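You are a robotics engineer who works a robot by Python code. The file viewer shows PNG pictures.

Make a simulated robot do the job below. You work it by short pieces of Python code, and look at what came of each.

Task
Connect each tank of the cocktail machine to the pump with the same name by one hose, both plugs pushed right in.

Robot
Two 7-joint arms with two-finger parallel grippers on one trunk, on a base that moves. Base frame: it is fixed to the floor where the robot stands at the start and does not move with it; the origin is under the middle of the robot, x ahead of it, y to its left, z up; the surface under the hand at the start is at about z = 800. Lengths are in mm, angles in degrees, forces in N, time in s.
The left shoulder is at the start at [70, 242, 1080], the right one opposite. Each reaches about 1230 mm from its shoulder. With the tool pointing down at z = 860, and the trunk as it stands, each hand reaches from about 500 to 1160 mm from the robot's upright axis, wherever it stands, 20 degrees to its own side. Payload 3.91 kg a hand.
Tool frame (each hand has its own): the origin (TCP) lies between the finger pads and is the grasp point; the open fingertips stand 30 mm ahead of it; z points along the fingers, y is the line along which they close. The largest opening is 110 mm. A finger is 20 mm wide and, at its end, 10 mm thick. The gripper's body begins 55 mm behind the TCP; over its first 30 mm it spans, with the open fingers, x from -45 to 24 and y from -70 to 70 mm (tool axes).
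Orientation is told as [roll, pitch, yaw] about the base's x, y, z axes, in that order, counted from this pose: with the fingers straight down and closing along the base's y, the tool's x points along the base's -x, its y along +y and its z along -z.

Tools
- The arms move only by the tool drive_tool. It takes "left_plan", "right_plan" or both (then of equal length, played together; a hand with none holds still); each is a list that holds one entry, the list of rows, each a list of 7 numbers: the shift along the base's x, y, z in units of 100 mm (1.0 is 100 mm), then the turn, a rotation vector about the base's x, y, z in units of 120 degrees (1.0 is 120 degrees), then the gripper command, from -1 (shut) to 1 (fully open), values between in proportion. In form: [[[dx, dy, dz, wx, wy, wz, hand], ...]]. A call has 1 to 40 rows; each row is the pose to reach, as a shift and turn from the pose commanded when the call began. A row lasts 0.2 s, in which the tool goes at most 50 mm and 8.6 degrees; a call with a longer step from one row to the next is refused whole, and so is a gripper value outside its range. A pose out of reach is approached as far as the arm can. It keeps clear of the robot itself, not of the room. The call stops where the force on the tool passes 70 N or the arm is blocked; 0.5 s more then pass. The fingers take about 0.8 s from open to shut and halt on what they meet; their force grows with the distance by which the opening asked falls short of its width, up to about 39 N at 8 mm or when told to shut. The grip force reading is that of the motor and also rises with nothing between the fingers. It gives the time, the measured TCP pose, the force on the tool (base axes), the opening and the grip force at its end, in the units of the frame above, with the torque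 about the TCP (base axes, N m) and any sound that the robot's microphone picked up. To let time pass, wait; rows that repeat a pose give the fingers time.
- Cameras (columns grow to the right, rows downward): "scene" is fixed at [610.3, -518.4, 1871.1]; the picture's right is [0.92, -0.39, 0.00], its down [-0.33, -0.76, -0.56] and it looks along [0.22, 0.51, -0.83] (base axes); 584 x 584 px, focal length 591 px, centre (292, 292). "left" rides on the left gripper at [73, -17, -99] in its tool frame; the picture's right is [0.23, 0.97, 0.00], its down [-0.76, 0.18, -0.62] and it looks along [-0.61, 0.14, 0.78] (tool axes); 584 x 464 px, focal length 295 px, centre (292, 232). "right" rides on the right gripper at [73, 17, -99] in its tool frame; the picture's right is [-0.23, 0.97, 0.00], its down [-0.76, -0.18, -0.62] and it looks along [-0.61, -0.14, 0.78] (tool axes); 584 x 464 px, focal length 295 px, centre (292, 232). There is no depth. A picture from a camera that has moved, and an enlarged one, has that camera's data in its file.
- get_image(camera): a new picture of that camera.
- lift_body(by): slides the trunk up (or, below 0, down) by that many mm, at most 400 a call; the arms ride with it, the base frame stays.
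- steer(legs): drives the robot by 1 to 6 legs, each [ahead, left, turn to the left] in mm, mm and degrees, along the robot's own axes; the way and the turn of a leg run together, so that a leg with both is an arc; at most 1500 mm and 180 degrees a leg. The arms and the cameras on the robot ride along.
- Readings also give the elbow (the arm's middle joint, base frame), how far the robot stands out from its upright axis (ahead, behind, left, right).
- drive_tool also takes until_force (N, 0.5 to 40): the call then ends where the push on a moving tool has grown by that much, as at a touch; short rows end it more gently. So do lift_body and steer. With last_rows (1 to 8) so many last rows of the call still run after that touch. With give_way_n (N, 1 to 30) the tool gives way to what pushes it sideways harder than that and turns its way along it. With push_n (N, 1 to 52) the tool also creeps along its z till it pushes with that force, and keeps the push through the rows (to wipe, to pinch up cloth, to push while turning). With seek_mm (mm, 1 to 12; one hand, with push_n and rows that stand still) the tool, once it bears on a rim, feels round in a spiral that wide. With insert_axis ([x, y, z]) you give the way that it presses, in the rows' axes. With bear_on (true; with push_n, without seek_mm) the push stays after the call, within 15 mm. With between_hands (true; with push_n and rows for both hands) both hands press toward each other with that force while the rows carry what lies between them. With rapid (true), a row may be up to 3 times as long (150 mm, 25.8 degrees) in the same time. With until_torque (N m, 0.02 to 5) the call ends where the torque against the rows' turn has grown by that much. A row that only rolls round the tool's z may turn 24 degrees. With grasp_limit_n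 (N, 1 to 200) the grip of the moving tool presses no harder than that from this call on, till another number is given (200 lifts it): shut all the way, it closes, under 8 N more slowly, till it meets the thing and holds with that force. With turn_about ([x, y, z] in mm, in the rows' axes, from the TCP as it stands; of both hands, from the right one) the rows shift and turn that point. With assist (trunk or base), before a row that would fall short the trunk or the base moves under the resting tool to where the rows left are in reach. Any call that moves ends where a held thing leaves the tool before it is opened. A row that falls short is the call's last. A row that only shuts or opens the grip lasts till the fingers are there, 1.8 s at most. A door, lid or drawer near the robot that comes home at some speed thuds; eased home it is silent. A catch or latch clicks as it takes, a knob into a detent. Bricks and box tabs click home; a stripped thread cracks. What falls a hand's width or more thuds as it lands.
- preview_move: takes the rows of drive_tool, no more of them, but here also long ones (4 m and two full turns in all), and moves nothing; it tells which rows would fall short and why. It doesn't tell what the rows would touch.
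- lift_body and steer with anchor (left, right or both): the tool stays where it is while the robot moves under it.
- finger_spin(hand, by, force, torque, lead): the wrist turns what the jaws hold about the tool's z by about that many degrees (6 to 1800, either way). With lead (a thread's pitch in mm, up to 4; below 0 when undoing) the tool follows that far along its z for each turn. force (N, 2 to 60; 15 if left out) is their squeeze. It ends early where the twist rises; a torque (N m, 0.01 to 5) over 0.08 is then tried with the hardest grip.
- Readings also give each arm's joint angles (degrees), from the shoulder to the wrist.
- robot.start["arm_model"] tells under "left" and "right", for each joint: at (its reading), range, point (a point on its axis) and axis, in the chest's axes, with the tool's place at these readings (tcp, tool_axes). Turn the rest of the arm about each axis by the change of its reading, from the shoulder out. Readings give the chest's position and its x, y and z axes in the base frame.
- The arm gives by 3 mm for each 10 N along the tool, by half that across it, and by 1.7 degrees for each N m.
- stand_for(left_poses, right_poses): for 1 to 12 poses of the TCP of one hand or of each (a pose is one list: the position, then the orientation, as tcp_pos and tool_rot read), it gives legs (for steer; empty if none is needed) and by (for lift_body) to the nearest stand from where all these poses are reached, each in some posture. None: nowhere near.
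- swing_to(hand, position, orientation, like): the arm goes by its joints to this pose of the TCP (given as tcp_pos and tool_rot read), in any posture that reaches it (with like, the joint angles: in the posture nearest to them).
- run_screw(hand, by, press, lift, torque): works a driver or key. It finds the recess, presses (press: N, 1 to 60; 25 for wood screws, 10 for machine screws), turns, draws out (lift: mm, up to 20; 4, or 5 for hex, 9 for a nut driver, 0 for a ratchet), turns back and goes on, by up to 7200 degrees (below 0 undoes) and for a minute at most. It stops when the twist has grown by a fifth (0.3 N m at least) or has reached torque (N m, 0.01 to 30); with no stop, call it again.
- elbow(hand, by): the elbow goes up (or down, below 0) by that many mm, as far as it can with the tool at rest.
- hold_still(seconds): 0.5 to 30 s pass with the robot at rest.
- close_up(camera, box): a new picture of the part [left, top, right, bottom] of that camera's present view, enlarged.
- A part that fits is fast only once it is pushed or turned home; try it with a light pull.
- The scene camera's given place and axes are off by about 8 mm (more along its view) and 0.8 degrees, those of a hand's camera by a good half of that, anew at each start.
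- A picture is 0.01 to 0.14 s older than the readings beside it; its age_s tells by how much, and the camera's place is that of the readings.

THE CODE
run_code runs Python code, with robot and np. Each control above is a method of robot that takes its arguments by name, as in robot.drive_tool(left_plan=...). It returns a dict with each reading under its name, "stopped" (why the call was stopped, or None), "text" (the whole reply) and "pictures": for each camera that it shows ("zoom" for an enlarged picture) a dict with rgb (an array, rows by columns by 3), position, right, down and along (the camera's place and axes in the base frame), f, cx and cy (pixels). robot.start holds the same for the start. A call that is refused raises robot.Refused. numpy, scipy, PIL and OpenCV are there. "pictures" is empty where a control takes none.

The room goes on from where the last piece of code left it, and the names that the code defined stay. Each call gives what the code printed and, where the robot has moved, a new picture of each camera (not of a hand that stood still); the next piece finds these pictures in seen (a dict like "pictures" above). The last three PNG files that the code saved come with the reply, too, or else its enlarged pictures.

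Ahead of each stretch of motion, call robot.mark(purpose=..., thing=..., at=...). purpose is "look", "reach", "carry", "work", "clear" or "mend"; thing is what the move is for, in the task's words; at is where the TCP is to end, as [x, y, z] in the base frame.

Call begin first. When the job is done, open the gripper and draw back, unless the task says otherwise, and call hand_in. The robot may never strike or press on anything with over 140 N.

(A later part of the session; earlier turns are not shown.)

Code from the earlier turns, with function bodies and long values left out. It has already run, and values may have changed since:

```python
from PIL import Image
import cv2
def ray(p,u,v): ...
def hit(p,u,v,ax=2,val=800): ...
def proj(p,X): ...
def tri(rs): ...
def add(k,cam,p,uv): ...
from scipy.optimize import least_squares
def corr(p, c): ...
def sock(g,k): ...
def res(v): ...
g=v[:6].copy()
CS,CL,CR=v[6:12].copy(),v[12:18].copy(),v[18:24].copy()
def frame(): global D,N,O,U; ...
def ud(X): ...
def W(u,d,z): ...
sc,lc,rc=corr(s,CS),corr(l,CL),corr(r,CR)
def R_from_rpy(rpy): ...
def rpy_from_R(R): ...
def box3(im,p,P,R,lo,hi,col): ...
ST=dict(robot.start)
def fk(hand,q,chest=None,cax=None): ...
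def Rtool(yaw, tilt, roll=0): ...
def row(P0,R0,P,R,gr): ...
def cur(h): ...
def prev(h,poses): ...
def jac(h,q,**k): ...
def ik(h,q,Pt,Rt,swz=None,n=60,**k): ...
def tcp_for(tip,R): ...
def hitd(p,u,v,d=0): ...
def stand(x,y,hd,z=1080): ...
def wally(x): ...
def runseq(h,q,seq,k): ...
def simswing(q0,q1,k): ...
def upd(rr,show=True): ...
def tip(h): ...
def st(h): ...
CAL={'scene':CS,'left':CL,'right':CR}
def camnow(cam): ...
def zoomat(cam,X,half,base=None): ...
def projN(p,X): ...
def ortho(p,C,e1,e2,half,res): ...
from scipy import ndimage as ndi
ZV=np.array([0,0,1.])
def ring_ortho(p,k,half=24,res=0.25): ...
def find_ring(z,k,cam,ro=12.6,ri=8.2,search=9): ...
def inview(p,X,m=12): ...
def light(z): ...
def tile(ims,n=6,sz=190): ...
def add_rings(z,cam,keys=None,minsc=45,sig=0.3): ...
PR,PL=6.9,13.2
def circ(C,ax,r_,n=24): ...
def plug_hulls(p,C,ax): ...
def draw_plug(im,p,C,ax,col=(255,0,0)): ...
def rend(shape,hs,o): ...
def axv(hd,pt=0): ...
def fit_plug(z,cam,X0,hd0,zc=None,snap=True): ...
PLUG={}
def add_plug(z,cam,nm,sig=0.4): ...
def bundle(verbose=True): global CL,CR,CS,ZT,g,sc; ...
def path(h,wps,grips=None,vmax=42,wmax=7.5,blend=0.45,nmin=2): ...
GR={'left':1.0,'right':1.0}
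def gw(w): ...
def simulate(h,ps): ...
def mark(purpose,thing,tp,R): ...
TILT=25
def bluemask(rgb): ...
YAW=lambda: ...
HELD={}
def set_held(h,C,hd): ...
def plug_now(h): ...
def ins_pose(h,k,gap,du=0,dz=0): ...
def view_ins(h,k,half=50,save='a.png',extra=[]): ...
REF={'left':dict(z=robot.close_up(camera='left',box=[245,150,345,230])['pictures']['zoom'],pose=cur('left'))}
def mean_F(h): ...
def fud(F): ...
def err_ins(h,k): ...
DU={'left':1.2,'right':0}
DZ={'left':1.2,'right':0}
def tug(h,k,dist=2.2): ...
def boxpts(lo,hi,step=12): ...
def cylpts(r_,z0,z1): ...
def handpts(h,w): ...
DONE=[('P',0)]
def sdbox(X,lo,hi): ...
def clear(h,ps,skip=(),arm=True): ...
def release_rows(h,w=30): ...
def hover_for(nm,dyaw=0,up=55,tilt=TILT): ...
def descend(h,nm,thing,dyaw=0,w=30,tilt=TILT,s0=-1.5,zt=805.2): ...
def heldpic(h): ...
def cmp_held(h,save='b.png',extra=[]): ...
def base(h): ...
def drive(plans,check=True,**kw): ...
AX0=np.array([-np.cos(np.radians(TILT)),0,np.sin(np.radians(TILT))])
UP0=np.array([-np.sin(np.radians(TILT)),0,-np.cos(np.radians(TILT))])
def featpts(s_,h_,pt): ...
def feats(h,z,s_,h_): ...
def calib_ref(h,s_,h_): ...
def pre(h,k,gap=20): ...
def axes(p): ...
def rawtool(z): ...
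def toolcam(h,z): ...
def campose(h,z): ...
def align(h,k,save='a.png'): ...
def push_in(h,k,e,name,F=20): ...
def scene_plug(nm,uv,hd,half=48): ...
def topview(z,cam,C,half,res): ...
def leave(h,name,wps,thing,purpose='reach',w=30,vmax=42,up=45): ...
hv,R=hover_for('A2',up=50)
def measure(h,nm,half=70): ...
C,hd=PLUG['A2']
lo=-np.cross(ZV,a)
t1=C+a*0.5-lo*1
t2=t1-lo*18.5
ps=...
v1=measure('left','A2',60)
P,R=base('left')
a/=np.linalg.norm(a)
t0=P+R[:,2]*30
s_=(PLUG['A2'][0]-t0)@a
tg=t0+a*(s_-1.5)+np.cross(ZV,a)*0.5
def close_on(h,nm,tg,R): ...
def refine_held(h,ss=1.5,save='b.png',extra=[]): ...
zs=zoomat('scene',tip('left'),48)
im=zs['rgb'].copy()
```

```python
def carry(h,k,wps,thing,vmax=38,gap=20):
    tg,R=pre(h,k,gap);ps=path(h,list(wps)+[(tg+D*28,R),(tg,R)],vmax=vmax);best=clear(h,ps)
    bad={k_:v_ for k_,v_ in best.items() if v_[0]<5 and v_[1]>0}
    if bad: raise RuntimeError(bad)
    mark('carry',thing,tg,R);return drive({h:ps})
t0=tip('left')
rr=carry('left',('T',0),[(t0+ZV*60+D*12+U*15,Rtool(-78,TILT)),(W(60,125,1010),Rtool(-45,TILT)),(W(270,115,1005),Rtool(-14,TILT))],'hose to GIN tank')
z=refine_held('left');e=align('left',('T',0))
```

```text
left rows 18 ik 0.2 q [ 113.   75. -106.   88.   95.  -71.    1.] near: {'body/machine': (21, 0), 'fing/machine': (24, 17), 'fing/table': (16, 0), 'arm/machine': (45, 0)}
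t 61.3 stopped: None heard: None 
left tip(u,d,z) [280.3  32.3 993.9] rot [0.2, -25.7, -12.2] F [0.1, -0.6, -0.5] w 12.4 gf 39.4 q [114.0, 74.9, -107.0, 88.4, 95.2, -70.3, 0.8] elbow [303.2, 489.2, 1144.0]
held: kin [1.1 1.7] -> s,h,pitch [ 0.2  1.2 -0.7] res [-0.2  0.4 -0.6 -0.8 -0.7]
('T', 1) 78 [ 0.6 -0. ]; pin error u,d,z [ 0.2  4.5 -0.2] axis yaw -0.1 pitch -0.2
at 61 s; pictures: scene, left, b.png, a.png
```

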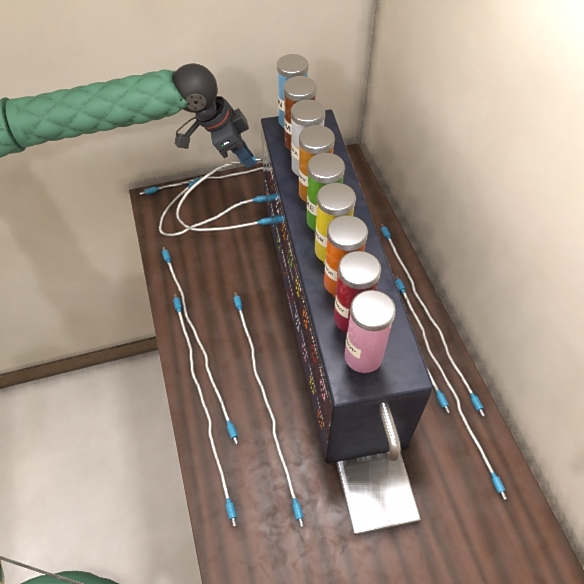

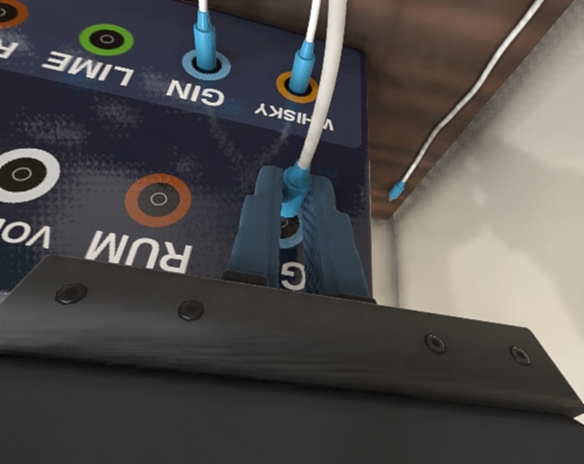

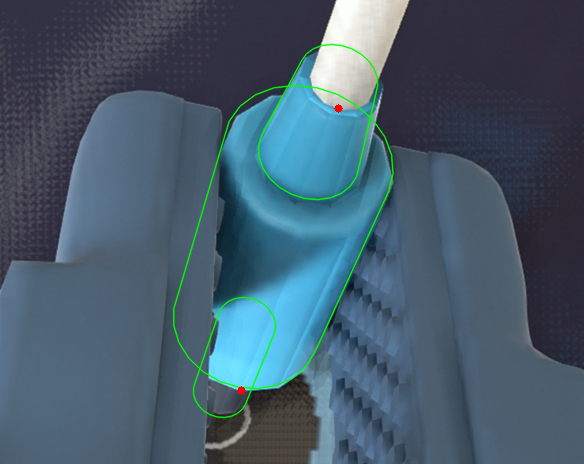

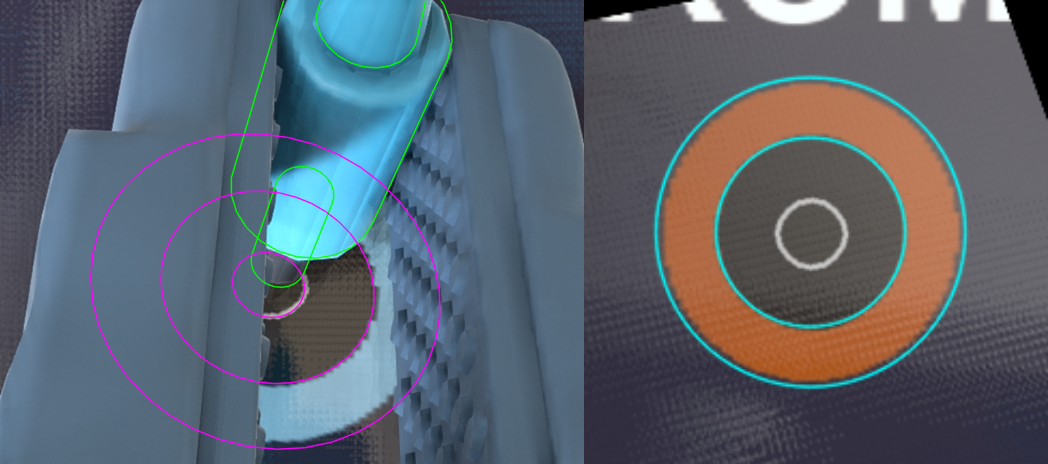

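```python
def seat(h,k,e,name):
    rr=push_in(h,k,e,name);er=err_ins(h,k)
    if 'snap' in str(rr.get('heard')) and er[1]<2.5:
        F,e2=tug(h,k)
        if e2[1]<2.5: DONE.append(k);print('SEATED',k);return True
    print('NOT SEATED');return False
ok=seat('left',('T',0),e,'GIN tank')
z=robot.close_up(camera='scene',box=[130,130,330,330])
```

```text
t 64.3 stopped: stopped in row 11 (left hand): the force on the tool changed by as much as was asked; the  heard: snap 
left tip(u,d,z) [280.1  11.7 992.9] rot [0.1, -25.0, -12.2] F [-4.7, 1.9, -0.5] w 12.4 gf 38.6 q [112.5, 72.5, -106.2, 85.6, 95.8, -70.3, 0.4] elbow [328.3, 483.9, 1148.3]
front face vs socket [ 0.4 -1.8  0.7] F [ 0.9  5.  -0.5]
t 65.0 stopped: None heard: None 
left tip(u,d,z) [279.9  11.6 992.6] rot [0.0, -25.9, -11.6] F [2.2, 2.9, 0.1] w 12.4 gf 39.0 q [112.5, 72.9, -106.1, 86.3, 95.3, -69.5, 1.1] elbow [321.9, 485.8, 1145.5]
tug: force [ 3.6 -0.6  0.6] gap [ 0.3 -1.8  0.6]
SEATED ('T', 0)
at 65 s; pictures: scene, left, 170_zoom.png
```

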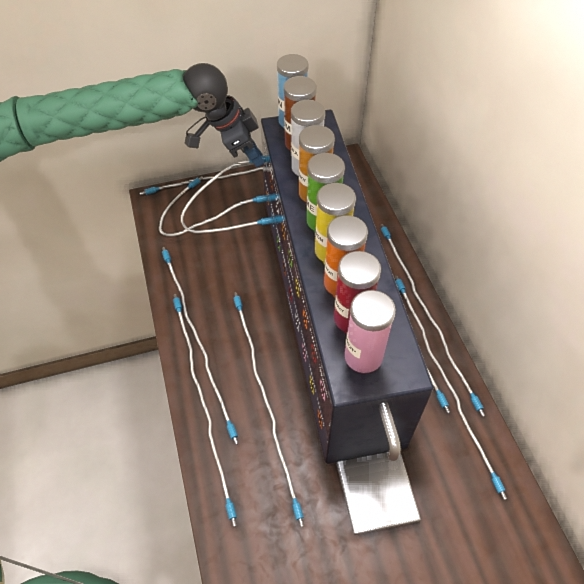

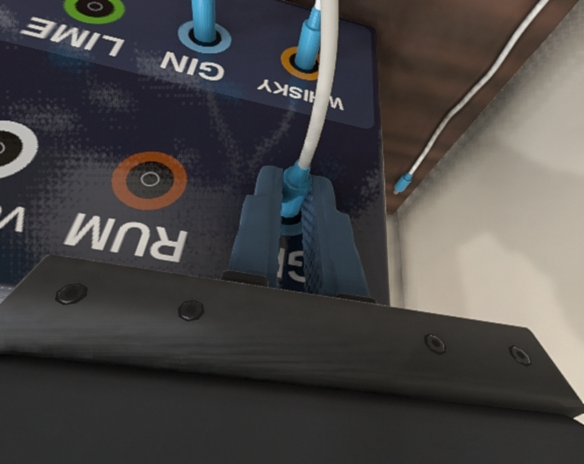

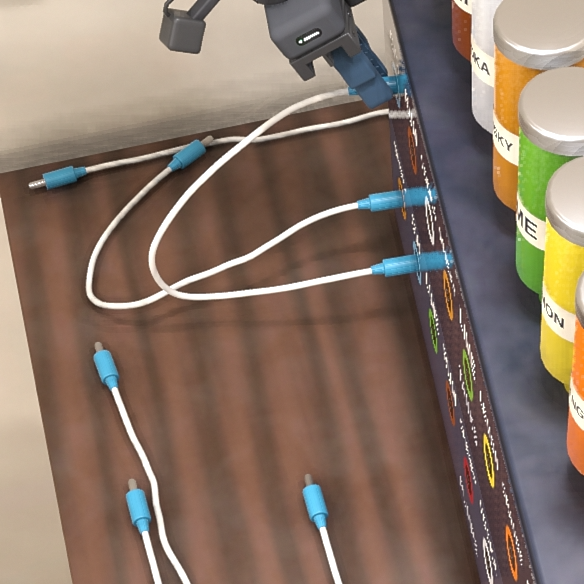

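```python
def bluemask(rgb):
    hsv=cv2.cvtColor(rgb,cv2.COLOR_RGB2HSV).astype(float);f=rgb.astype(float)
    h_=(hsv[...,0]>88)&(hsv[...,0]<103.5)
    return h_&(((f[...,2]-f[...,0]>45)&(f[...,1]-f[...,0]>30)&(f[...,2]>105))|((hsv[...,1]>110)&(f[...,2]>45)&(hsv[...,0]<101.5)))
a_,b_=scene_plug('B1',(238,301),83)
hv,R=hover_for('B1')
rr=leave('left','GIN tank',[(W(110,110,1020),Rtool(25,TILT)),(hv+ZV*40,Rtool(75,TILT)),(hv,R)],'hose for LIME')
v1=measure('left','B1');Image.fromarray(v1).save('a.png')
```

```text
B1 [ 47.  108.3 807. ] 82.9 0.044
left rows 16 ik 0.2 q [ 108.   62. -113.  115.   77.  -98.  134.] near: {'body/machine': (44, 0), 'fing/machine': (13, 0), 'fing/tanks': (38, 0), 'fing/plug': (8, 0), 'arm/machine': (45, 15)}
t 66.7 stopped: None heard: None 
left tip(u,d,z) [279.9  12.3 991.6] rot [0.0, -25.9, -11.5] F [0.9, 0.0, -0.2] w 30.7 gf 0.0 q [112.4, 72.9, -106.1, 86.2, 95.3, -69.4, 1.1] elbow [321.8, 483.6, 1144.5]
t 70.9 stopped: None heard: None 
left tip(u,d,z) [ 34.8 107.8 861.3] rot [0.3, -25.5, 82.7] F [0.3, -0.6, 0.2] w 30.7 gf 0.1 q [106.8, 61.9, -112.2, 115.0, 75.6, -98.0, 134.4] elbow [415.7, 441.1, 1149.8]
B1 left was [ 47.  108.3 807. ] 82.9 now [ 46.8 104.3 807. ] 83.3 cost 0.081 cmd-cam [-1.8 -1.2  0.6] read-cam [-2.1 -1.4 -0. ]
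at 71 s; pictures: scene, left, a.png
```

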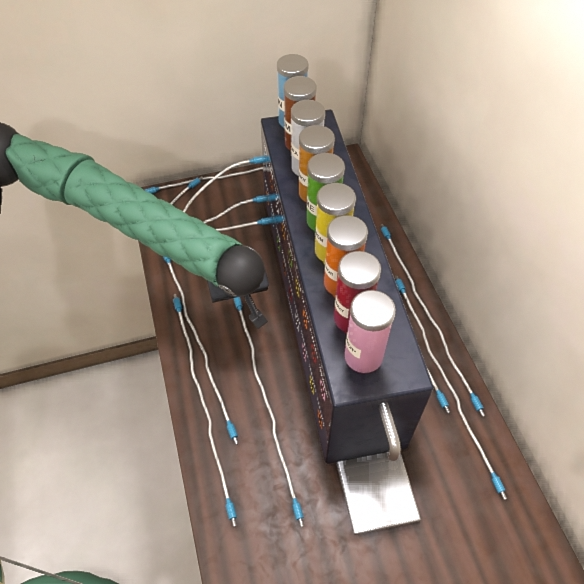

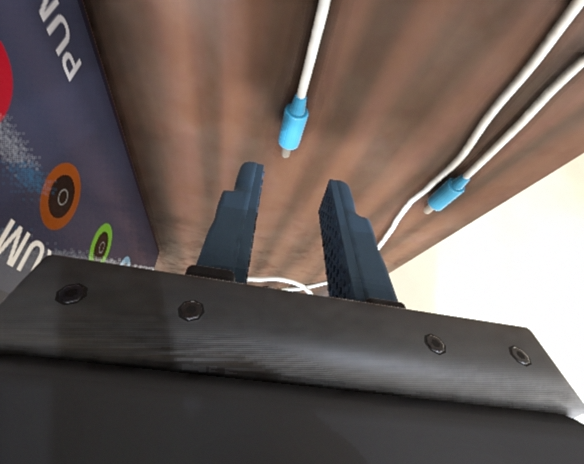

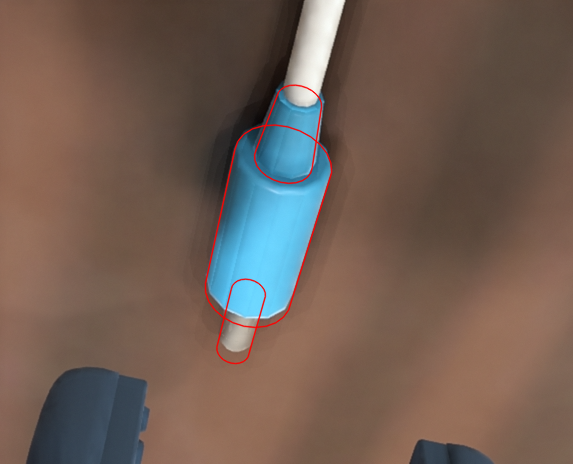

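```python
def pick(h,nm,thing,dyaw=0,w=30):
    C,hd=PLUG[nm];R=Rtool(hd+dyaw,TILT);a=axv(hd+dyaw);tg=C-1.5*a;tg[2]=805.2
    mark('reach',thing,tg,R)
    ps=path(h,[(tg+ZV*18,R),(tg+ZV*0.6,R)],[gw(w),gw(w)],vmax=22);best=clear(h,ps)
    bad={k_:v_ for k_,v_ in best.items() if v_[0]<5 and k_!=('fing','table')}
    if bad: raise RuntimeError(bad)
    P=tcp_for(tg,R);drive({h:ps+[(P,R,gw(w)),(P,R,-1),(P,R,-1)]});print('off',ud(tip(h))-ud(tg))
    Pc,Rc=campose(h,camnow(h));t_=(tip(h)+(Pc+Rc[:,2]*30)+tg)/3
    s_=(C-t_)@a;h_=806.7-t_[2];HELD[h]=dict(c=np.array([0,0,30.])+AX0*s_+UP0*h_,ax=AX0.copy())
    assert 10.5<ST[h+'_grip_width']<13.8,ST[h+'_grip_width']
    return refine_held(h,save='c.png')
PLUG['B1']=(PLUG['B1'][0]+D*1.2,83.1)
z=pick('left','B1','hose for LIME')
t0=tip('left')
rr=carry('left',('P',2),[(t0+ZV*55+U*10,Rtool(75,TILT)),(W(110,90,885),Rtool(10,TILT))],'hose to LIME pump')
z=refine_held('left');e=align('left',('P',2))
```

```text
left rows 5 ik 0.2 q [ 103.   62. -114.  114.   73.  -94.  135.] near: {'arm/machine': (43, 4), 'fing/table': (2, 4)}
t 72.9 stopped: None heard: None 
left tip(u,d,z) [ 44.  106.8 806.2] rot [0.1, -25.4, 83.4] F [0.0, 0.0, 0.4] w 11.9 gf 39.1 q [102.7, 61.9, -113.8, 113.8, 72.0, -94.0, 135.7] elbow [419.8, 437.7, 1132.1]
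off [-0.5  0.8  1. ]
held: kin [1.2 1. ] -> s,h,pitch [ 1.3  0.7 -1. ] res [-0.3  0.4  0.  -0.4 -1. ]
left rows 16 ik 0.2 q [ 108.   74. -112.  105.   85.  -60.   20.] near: {'fing/table': (17, 0), 'fing/machine': (25, 15), 'body/machine': (37, 15), 'fing/plug': (44, 15)}
t 77.2 stopped: None heard: None 
left tip(u,d,z) [140.   34.9 874.5] rot [-0.2, -26.3, -11.6] F [-0.4, 0.5, -0.4] w 11.9 gf 38.8 q [109.2, 74.6, -112.9, 104.9, 84.8, -59.2, 20.2] elbow [310.3, 489.4, 1125.9]
held: kin [1.2 1. ] -> s,h,pitch [ 1.2  0.8 -0.5] res [-0.1  0.2 -0.  -0.2 -0.5]
('P', 1) 76 [-0.4  0.4]; ('P', 3) 79 [0.6 0.4]; pin error u,d,z [-0.5  4.8  0.1] axis yaw 0.2 pitch 0.8
at 77 s; pictures: scene, left, c.png, b.png, a.png
```

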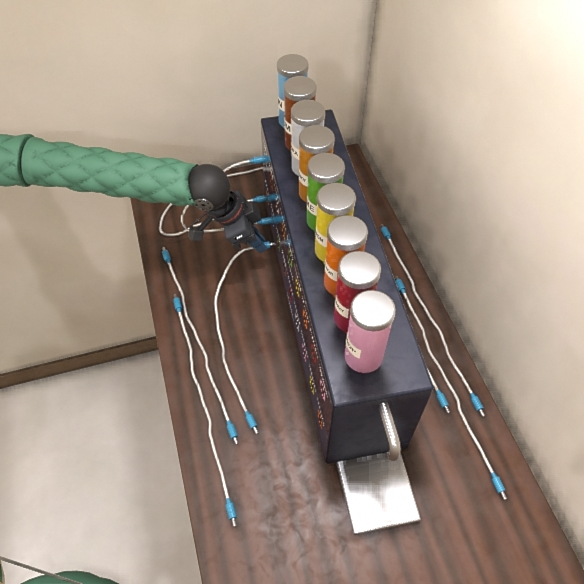

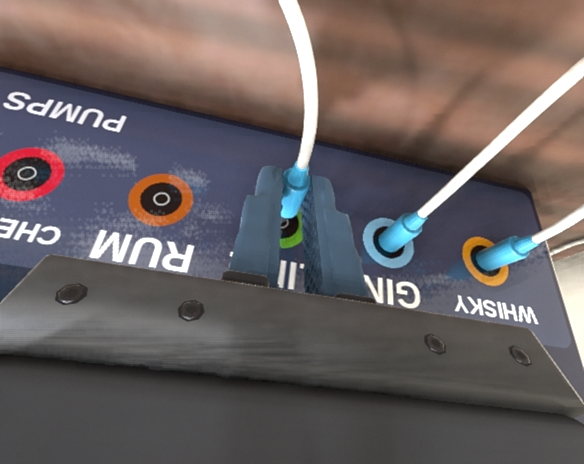

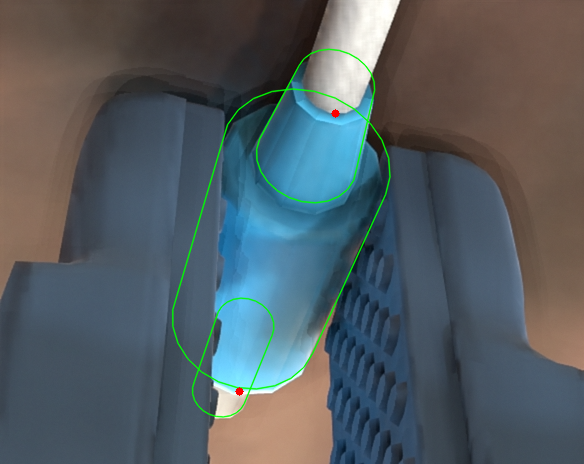

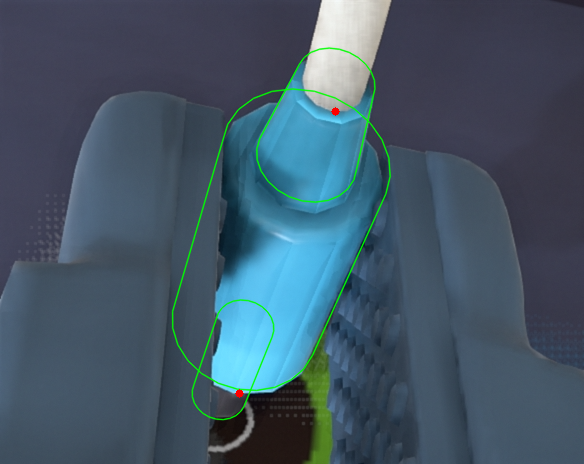

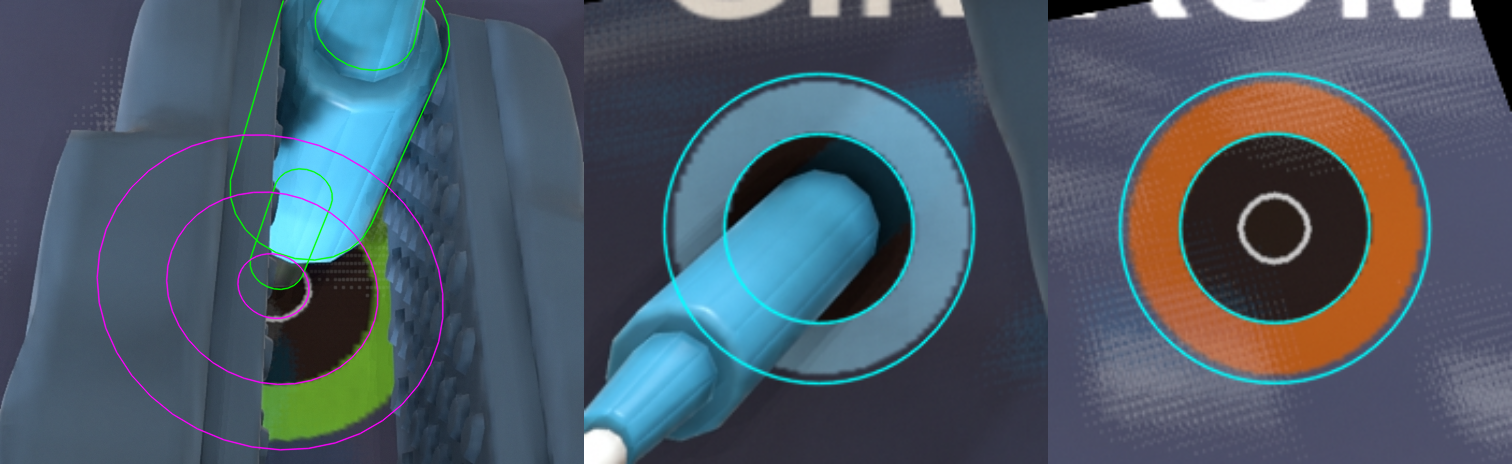

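```python
ok=seat('left',('P',2),e,'LIME pump')
if ok:
    hv,R=hover_for('D1')
    rr=leave('left','LIME pump',[(W(125,170,935),Rtool(25,TILT)),(W(165,250,905),Rtool(75,TILT)),(hv,R)],'hose for RUM')
    v1=measure('left','D1');Image.fromarray(v1).save('a.png')
```

```text
t 80.0 stopped: stopped in row 11 (left hand): the force on the tool changed by as much as was asked; the  heard: snap 
left tip(u,d,z) [139.2  15.3 872.7] rot [-0.4, -25.5, -11.6] F [-6.1, 2.4, 2.2] w 11.9 gf 38.6 q [107.9, 72.2, -111.9, 102.1, 86.0, -59.4, 19.5] elbow [333.3, 483.6, 1128.3]
front face vs socket [-0.6  1.   0.8] F [1.1 6.5 2.2]
t 80.7 stopped: None heard: None 
left tip(u,d,z) [139.2  15.3 872.4] rot [0.1, -26.3, -11.9] F [1.6, 1.9, 2.3] w 11.9 gf 38.8 q [107.9, 72.5, -111.9, 102.6, 85.0, -58.8, 19.9] elbow [331.4, 483.9, 1123.4]
tug: force [ 2.7 -0.5  2. ] gap [-0.6  1.   0.7]
SEATED ('P', 2)
left rows 17 ik 0.2 q [ 112.   84. -114.  119.   69. -101.  122.] near: {'body/machine': (28, 0), 'fing/machine': (17, 0), 'fing/plug': (8, 0)}
t 81.9 stopped: None heard: None 
left tip(u,d,z) [140.2  17.5 875. ] rot [0.1, -26.3, -11.9] F [0.9, -0.6, 0.1] w 29.9 gf 0.0 q [107.9, 72.7, -111.9, 102.8, 85.0, -58.9, 19.9] elbow [328.2, 485.2, 1123.5]
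t 85.8 stopped: None heard: None 
left tip(u,d,z) [198.2 251.2 862.8] rot [0.1, -25.6, 89.2] F [-0.1, 0.1, 0.1] w 29.9 gf 0.1 q [110.2, 84.6, -112.6, 118.7, 68.5, -100.4, 121.4] elbow [223.1, 514.6, 1091.9]
D1 left was [208.4 252.9 807. ] 89.4 now [207.1 251.1 807. ] 90.6 cost 0.109 cmd-cam [-0.7 -4.8  1.1] read-cam [-0.9 -3.8  1.6]
at 86 s; pictures: scene, left, a.png
```

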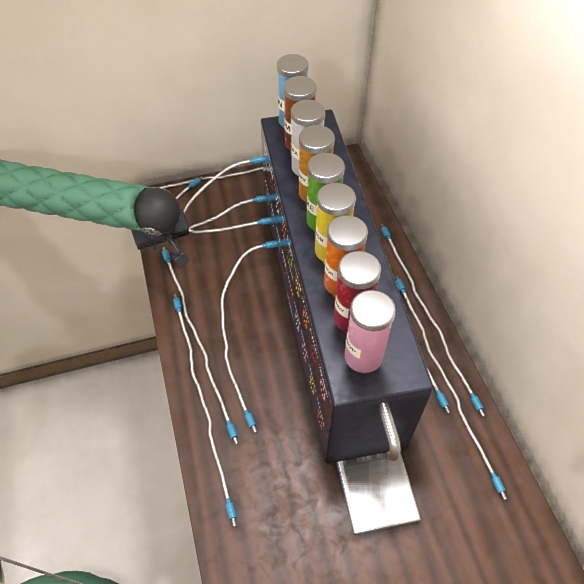

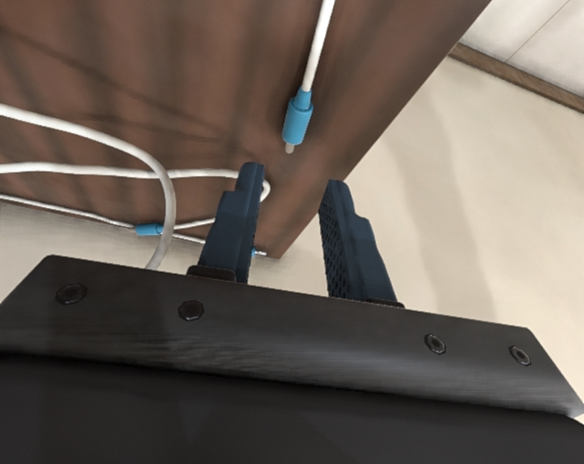

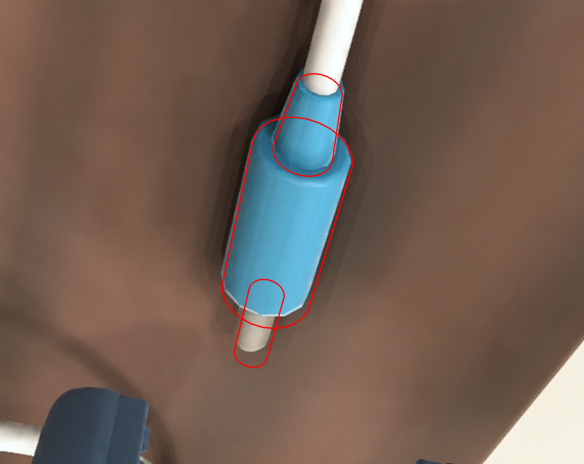

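```python
def measure(h,nm,half=70):
    z=zoomat(h,PLUG[nm][0],half);f_=fit_plug(z,h,*PLUG[nm]);Pc,Rc=campose(h,z)
    C=f_['C']-axv(f_['hd'])*1.0;dl=base(h)[0]-Pc;dl[2]=0
    print(nm,h,'was',ud(PLUG[nm][0]),round(PLUG[nm][1],1),'now',ud(C+dl),round(f_['hd'],1),'cost',round(f_['cost'],3),'cmd-cam',base(h)[0]-Pc,'read-cam',cur(h)[0]-Pc)
    PLUG[nm]=(C+dl,f_['hd']);return f_['vis']
measure('left','D1')
z=pick('left','D1','hose for RUM')
t0=tip('left')
rr=carry('left',('P',3),[(t0+ZV*60-U*15,Rtool(85,TILT)),(W(85,170,915),Rtool(25,TILT)),(W(70,90,890),Rtool(-10,TILT))],'hose to RUM pump')
z=refine_held('left');e=align('left',('P',3))
```

```text
D1 left was [204.7 250.9 807. ] 90.6 now [202.7 250.7 807. ] 90.1 cost 0.101 cmd-cam [-0.7 -4.8  1.1] read-cam [-0.9 -3.8  1.6]
left rows 5 ik 0.2 q [ 107.   84. -115.  117.   67.  -96.  124.] near: {'fing/table': (2, 4)}
t 88.1 stopped: None heard: None 
left tip(u,d,z) [204.  249.1 805.5] rot [0.4, -25.4, 90.0] F [-0.4, -0.1, 0.1] w 11.9 gf 39.2 q [105.7, 83.8, -115.0, 117.4, 66.0, -95.2, 124.3] elbow [233.3, 512.4, 1090.2]
off [ 2.8 -1.4  0.3]
held: kin [-0.4  1.8] -> s,h,pitch [ 2.3  2.4 -1.3] res [-0.5  0.3  1.8  0.9 -1.3]
left rows 18 ik 0.2 q [ 107.   72. -111.  111.   80.  -61.   29.] near: {'fing/table': (17, 0), 'fing/machine': (27, 17), 'body/machine': (39, 17), 'fing/plug': (43, 17)}
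t 92.2 stopped: None heard: None 
left tip(u,d,z) [ 69.8  34.  871.4] rot [-0.1, -26.7, -11.7] F [0.5, -0.3, 0.0] w 12.0 gf 39.2 q [109.4, 72.4, -113.1, 110.9, 80.7, -59.6, 29.5] elbow [328.6, 484.0, 1125.0]
held: kin [-0.4  1.8] -> s,h,pitch [ 2.5  2.5 -1.1] res [-0.4  0.1  1.9  1.1 -1.1]
('P', 2) 57 [-1.7  1.9]; ('P', 4) 101 [-0.2  2. ]; pin error u,d,z [ 0.4  4.2 -1.4] axis yaw 0.2 pitch 0.6
at 92 s; pictures: scene, left, c.png, b.png, a.png
```

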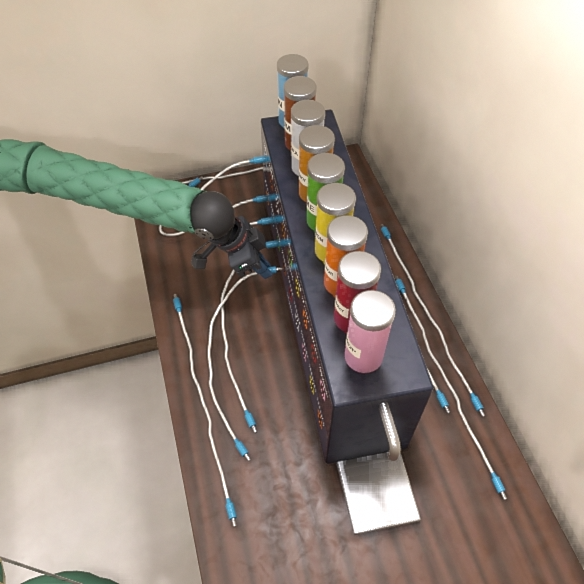

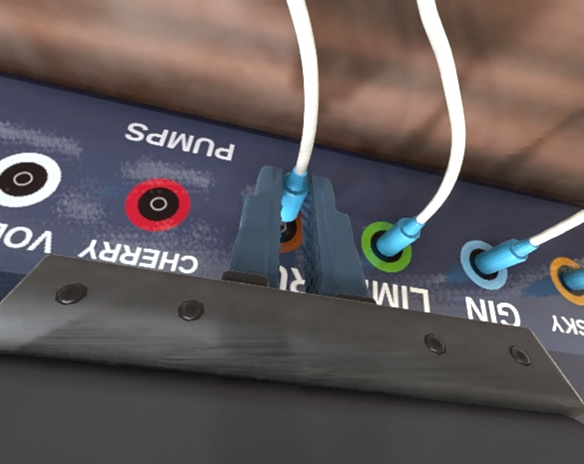

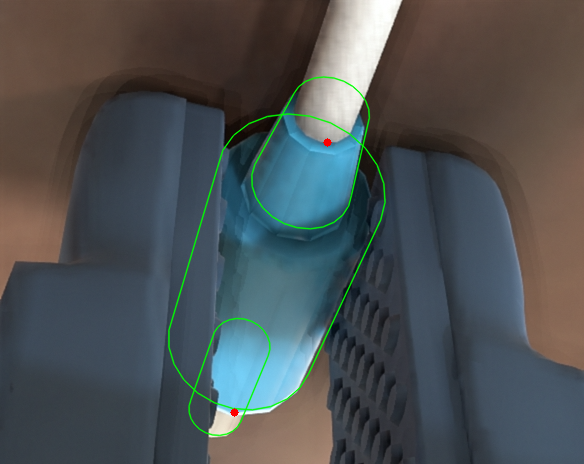

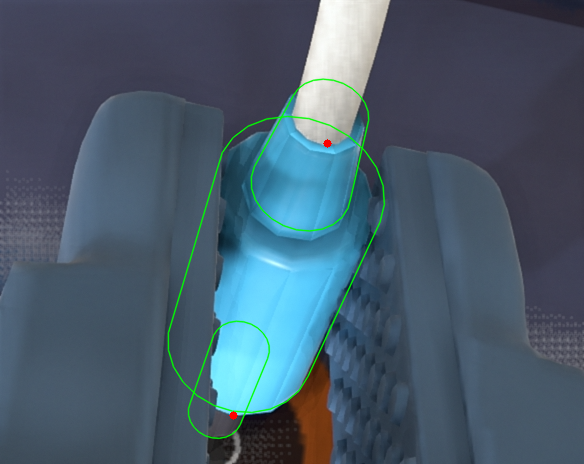

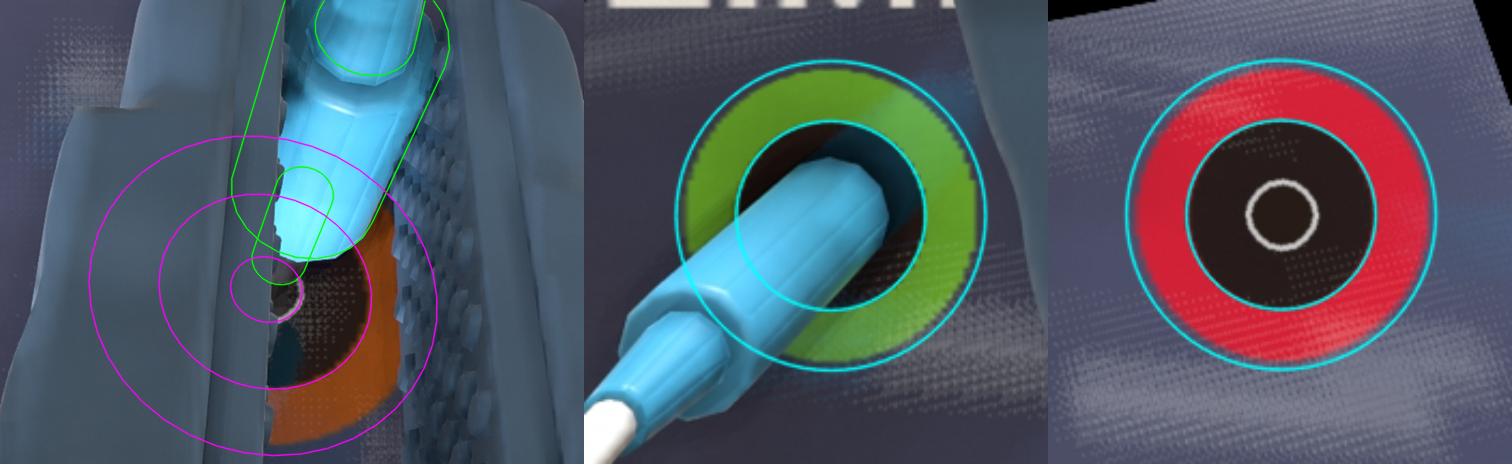

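```python
def measure(h,nm,half=70):
    z=zoomat(h,PLUG[nm][0],half);f_=fit_plug(z,h,*PLUG[nm]);Pc,Rc=campose(h,z)
    C=f_['C']-axv(f_['hd'])*1.0;dl=0.4*(base(h)[0]-Pc);dl[2]=0
    print(nm,h,'was',ud(PLUG[nm][0]),round(PLUG[nm][1],1),'cam',ud(C),round(f_['hd'],1),'cost',round(f_['cost'],3),'cmd-cam',base(h)[0]-Pc,'read-cam',cur(h)[0]-Pc)
    PLUG[nm]=(C+dl,f_['hd']);return f_['vis']
def scene_gap(k,g0):
    X=sock(g,k);z=zoomat('scene',X+D*20,48);p=corr(z,CS);t=np.arange(g0-7,g0+6,0.1)
    f=z['rgb'].astype(np.float32);bl=(f[...,1]+f[...,2])/2-f[...,0]
    pr=0
    for o_ in(-1.5,0,1.5):
        uv=projN(p,X+ZV*o_+U*o_+t[:,None]*D)-0.5;pr=pr+ndi.map_coordinates(bl,[uv[:,1],uv[:,0]],order=1)/3
    gr_=ndi.gaussian_filter1d(pr,4,order=1);i=gr_.argmax();gap=t[i]+0.4
    c=proj(p,X+D*t[i]);im=z['rgb'].copy();cv2.circle(im,(int(c[0]),int(c[1])),3,(255,0,0),-1)
    x0,y0=int(c[0])-110,int(c[1])-110;good=pr[min(i+15,len(t)-1)]-pr[max(i-15,0)]>35
    return gap,good,im[max(y0,0):y0+220,max(x0,0):x0+220]
def align(h,k,save='a.png',use_scene=True):
    b_=camnow(h);P,R=campose(h,b_);C=P+R@HELD[h]['c'];ax=R@HELD[h]['ax'];ob=[];vs=[]
    for j in (k[1]-1,k[1]+1):
        kk=(k[0],j)
        if 0<=j<=8 and inview(corr(b_,CAL[h]),sock(g,kk),30):
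            z=zoomat(h,sock(g,kk),60,b_);uv,sc_,vis,off=find_ring(z,kk,h,search=5);print(kk,round(sc_),np.array(off),end='; ')
            if sc_>40: ob.append((corr(z,CAL[h]),kk,uv,0.35 if kk in DONE else 0.15))
    def res(v): return np.concatenate([(proj(p,sock(g,kk)+U*v[0]+D*v[1]+ZV*v[2])-uv)*170/p['f']/sg for p,kk,uv,sg in ob]+[v/1.5])
    dl=least_squares(res,np.zeros(3)).x;X=sock(g,k)+U*dl[0]+D*dl[1]+ZV*dl[2]
    C=C-U*DU[h]-ZV*DZ[h];Fp=C+ax*PL;g0=(Fp-X)@D;print('panel offset',dl,'gap by hand',round(g0,1),end=' ')
    if use_scene and g0>16:
        gs,good,vis=scene_gap(k,g0);vs.append(vis);print('by scene',round(gs,1),good)
        if good and abs(gs-g0)<5:
            rv=Fp-corr(b_,CAL[h])['position'];C=C+rv*0.85*(gs-g0)/(rv@D)
    e=C+ax*(PL+14)-X;e=np.array([e@U,e@D,e[2]])
    print('pin error u,d,z',e,'axis yaw %.1f pitch %.1f'%(np.degrees(np.arctan2(ax[1],ax[0]))-YAW(),np.degrees(np.arcsin(ax[2]))))
    z=zoomat(h,C+ax*18,50,b_);p=corr(z,CAL[h]);im=z['rgb'].copy();draw_plug(im,p,C,ax,(0,255,0))
    for r_ in (18,11,3.7): cv2.polylines(im,[(projN(p,circ(X,N,r_,40))*16-8).astype(np.int32)],True,(255,0,255),1,cv2.LINE_AA,4)
    Image.fromarray(np.hstack([im]+[cv2.resize(i,(464,464)) for i in vs])).save(save)
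    return e
e=align('left',('P',3))
```

```text
('P', 2) 52 [-1.7  1.9]; ('P', 4) 94 [-0.2  2. ]; panel offset [-0.7 -1.7  1.1] gap by hand 19.9 by scene 18.0 True
pin error u,d,z [ 0.7  4.3 -1.4] axis yaw 0.2 pitch 0.6
at 92 s; pictures: a.png
```

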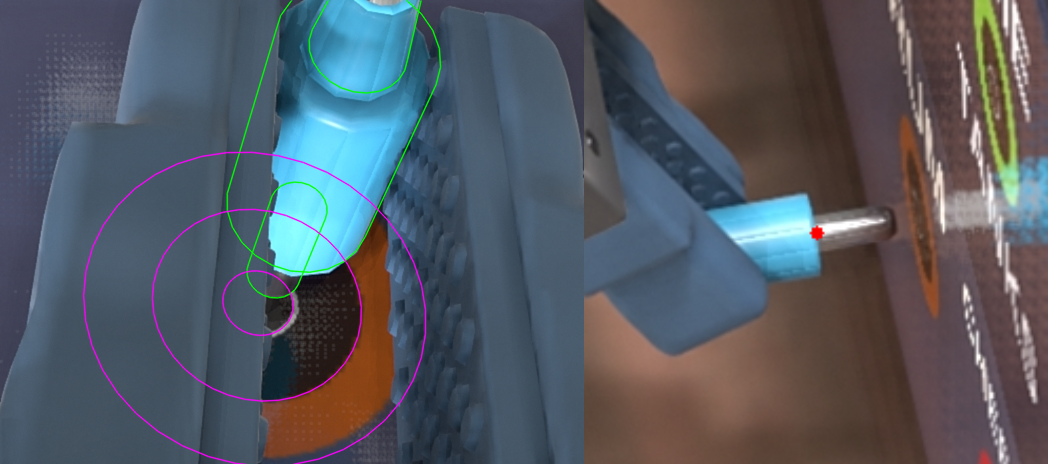

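```python
ok=seat('left',('P',3),e,'RUM pump')
if ok:
    sn=camnow('scene')
    M=bluemask(sn['rgb']);lab,n=ndi.label(M)
    for i in range(1,n+1):
        yy,xx=np.nonzero(lab==i)
        if 25<len(yy)<400: print(round(xx.mean()),round(yy.mean()),len(yy),ud(hit(sc,xx.mean(),yy.mean(),val=807)))
    a_,b_=scene_plug('D2',(241,447),-80);Image.fromarray(np.hstack([cv2.resize(a_,(584,584)),b_])).save('b.png')
```

```text
t 95.0 stopped: stopped in row 11 (left hand): the force on the tool changed by as much as was asked; the  heard: snap 
left tip(u,d,z) [ 70.3  17.2 873.2] rot [0.0, -25.7, -12.0] F [-5.6, 4.2, 2.1] w 12.0 gf 38.8 q [108.5, 70.2, -112.2, 108.3, 82.0, -60.3, 28.7] elbow [347.5, 475.0, 1130.6]
front face vs socket [0.4 1.5 2.9] F [3.  6.3 2.1]
t 95.8 stopped: None heard: None 
left tip(u,d,z) [ 69.7  17.3 872.4] rot [0.1, -26.5, -11.9] F [3.2, 3.8, 1.5] w 12.0 gf 38.8 q [108.3, 70.5, -112.0, 108.8, 81.2, -59.7, 29.1] elbow [345.8, 473.5, 1130.5]
tug: force [ 2.6 -1.1  1.2] gap [-0.2  1.7  2.3]
SEATED ('P', 3)
281 84 62 [ 786.2 -125.2  807. ]
259 159 97 [484.3 -10.8 807. ]
272 197 33 [344.1 -19.6 807. ]
260 199 61 [344.2  10.7 807. ]
271 220 124 [270.4  -3.6 807. ]
386 232 55 [ 178.3 -264.9  807. ]
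282 242 57 [195.3 -17.1 807. ]
284 267 58 [122.5  -8.6 807. ]
400 285 73 [  21.4 -253.   807. ]
177 304 75 [ 67.7 239.2 807. ]
441 399 108 [-256.7 -252.   807. ]
476 402 111 [-275.8 -315.9  807. ]
249 418 103 [-224.3  125.   807. ]
240 447 115 [-277.3  150.7  807. ]
497 483 137 [-432.9 -295.8  807. ]
230 509 139 [-385.4  183.5  807. ]
D2 [-281.6  148.8  807. ] -82.6 0.033
at 96 s; pictures: scene, left, b.png
```

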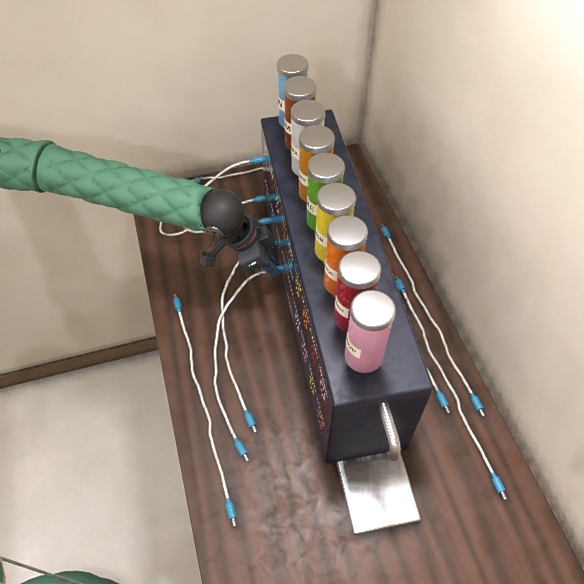

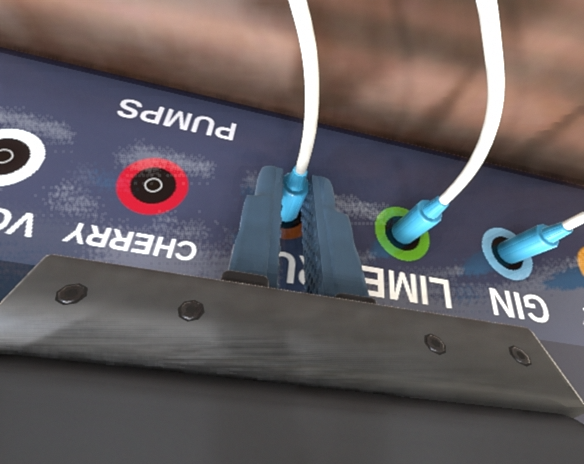

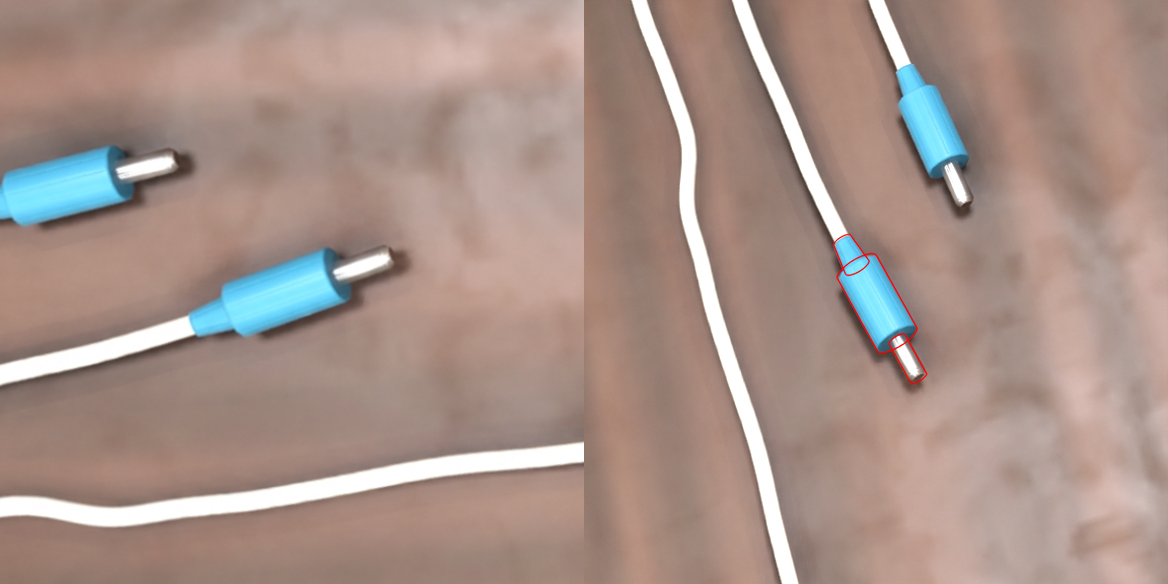

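```python
hv,R=hover_for('D2')
rr=leave('left','RUM pump',[(W(-90,130,925),Rtool(-50,TILT)),(hv,R)],'other plug of the RUM hose')
v1=measure('left','D2')
z=pick('left','D2','other plug of the RUM hose')
t0=tip('left')
rr=carry('left',('T',1),[(t0+ZV*60+U*20,Rtool(-80,TILT)),(W(-30,150,1010),Rtool(-45,TILT)),(W(195,110,1012),Rtool(-14,TILT))],'hose to RUM tank')
z=refine_held('left');e=align('left',('T',1))
```

```text
left rows 13 ik 0.3 q [ 105.   59. -109.  130.   99.  -57.  -16.] near: {'body/machine': (30, 0), 'fing/machine': (18, 0), 'fing/plug': (8, 0)}
t 97.5 stopped: None heard: None 
left tip(u,d,z) [ 68.7  16.4 872.6] rot [-0.1, -26.4, -11.8] F [0.6, 0.0, -0.2] w 29.9 gf 0.1 q [108.3, 70.4, -111.9, 108.8, 81.3, -59.7, 29.2] elbow [345.8, 473.5, 1130.5]
t 101.0 stopped: None heard: None 
left tip(u,d,z) [-270.2  149.3  862.8] rot [0.0, -25.4, -82.6] F [-0.4, 0.1, -0.3] w 29.9 gf 0.0 q [104.4, 59.5, -107.8, 129.9, 98.7, -56.5, -16.0] elbow [437.2, 426.9, 1139.3]
D2 left was [-281.6  148.8  807. ] -82.6 cam [-279.   147.2  807. ] -82.1 cost 0.079 cmd-cam [-1.4 -0.4  0.4] read-cam [ 0.9 -0.7  0.8]
left rows 5 ik 0.3 q [ 101.   58. -111.  129.   93.  -53.  -14.] near: {'fing/table': (2, 4)}
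t 103.2 stopped: None heard: None 
left tip(u,d,z) [-279.   147.6  805.2] rot [-0.2, -25.4, -82.0] F [0.2, 1.5, 1.9] w 12.2 gf 38.6 q [100.6, 57.7, -111.1, 129.2, 92.5, -52.2, -13.8] elbow [453.9, 418.6, 1123.9]
off [-1.2 -0.7  0. ]
held: kin [0.7 2.1] -> s,h,pitch [ 2.4  2.5 -0.7] res [-0.3  0.1  1.1  0.6 -0.7]
left rows 18 ik 0.2 q [ 115.   75. -108.   96.   93.  -70.    9.] near: {'fing/table': (17, 0), 'fing/machine': (27, 17), 'fing/plug': (43, 17)}
t 108.0 stopped: None heard: None 
left tip(u,d,z) [210.1  33.4 992.9] rot [0.0, -26.3, -11.9] F [-0.3, 0.6, 0.4] w 12.2 gf 38.9 q [115.6, 74.9, -107.9, 96.5, 92.9, -69.7, 9.4] elbow [303.0, 492.8, 1139.9]
held: kin [0.7 2.1] -> s,h,pitch [ 2.6  2.7 -0.4] res [-0.2 -0.1  1.2  0.8 -0.4]
('T', 0) 72 [ 0.1 -0.4]; ('T', 2) 116 [ 0.3 -0.6]; panel offset [ 0.2 -0.1 -0.7] gap by hand 17.2 by scene 16.9 True
pin error u,d,z [0.  3.  1.1] axis yaw 0.0 pitch 0.8
at 108 s; pictures: scene, left, c.png, b.png, a.png
```

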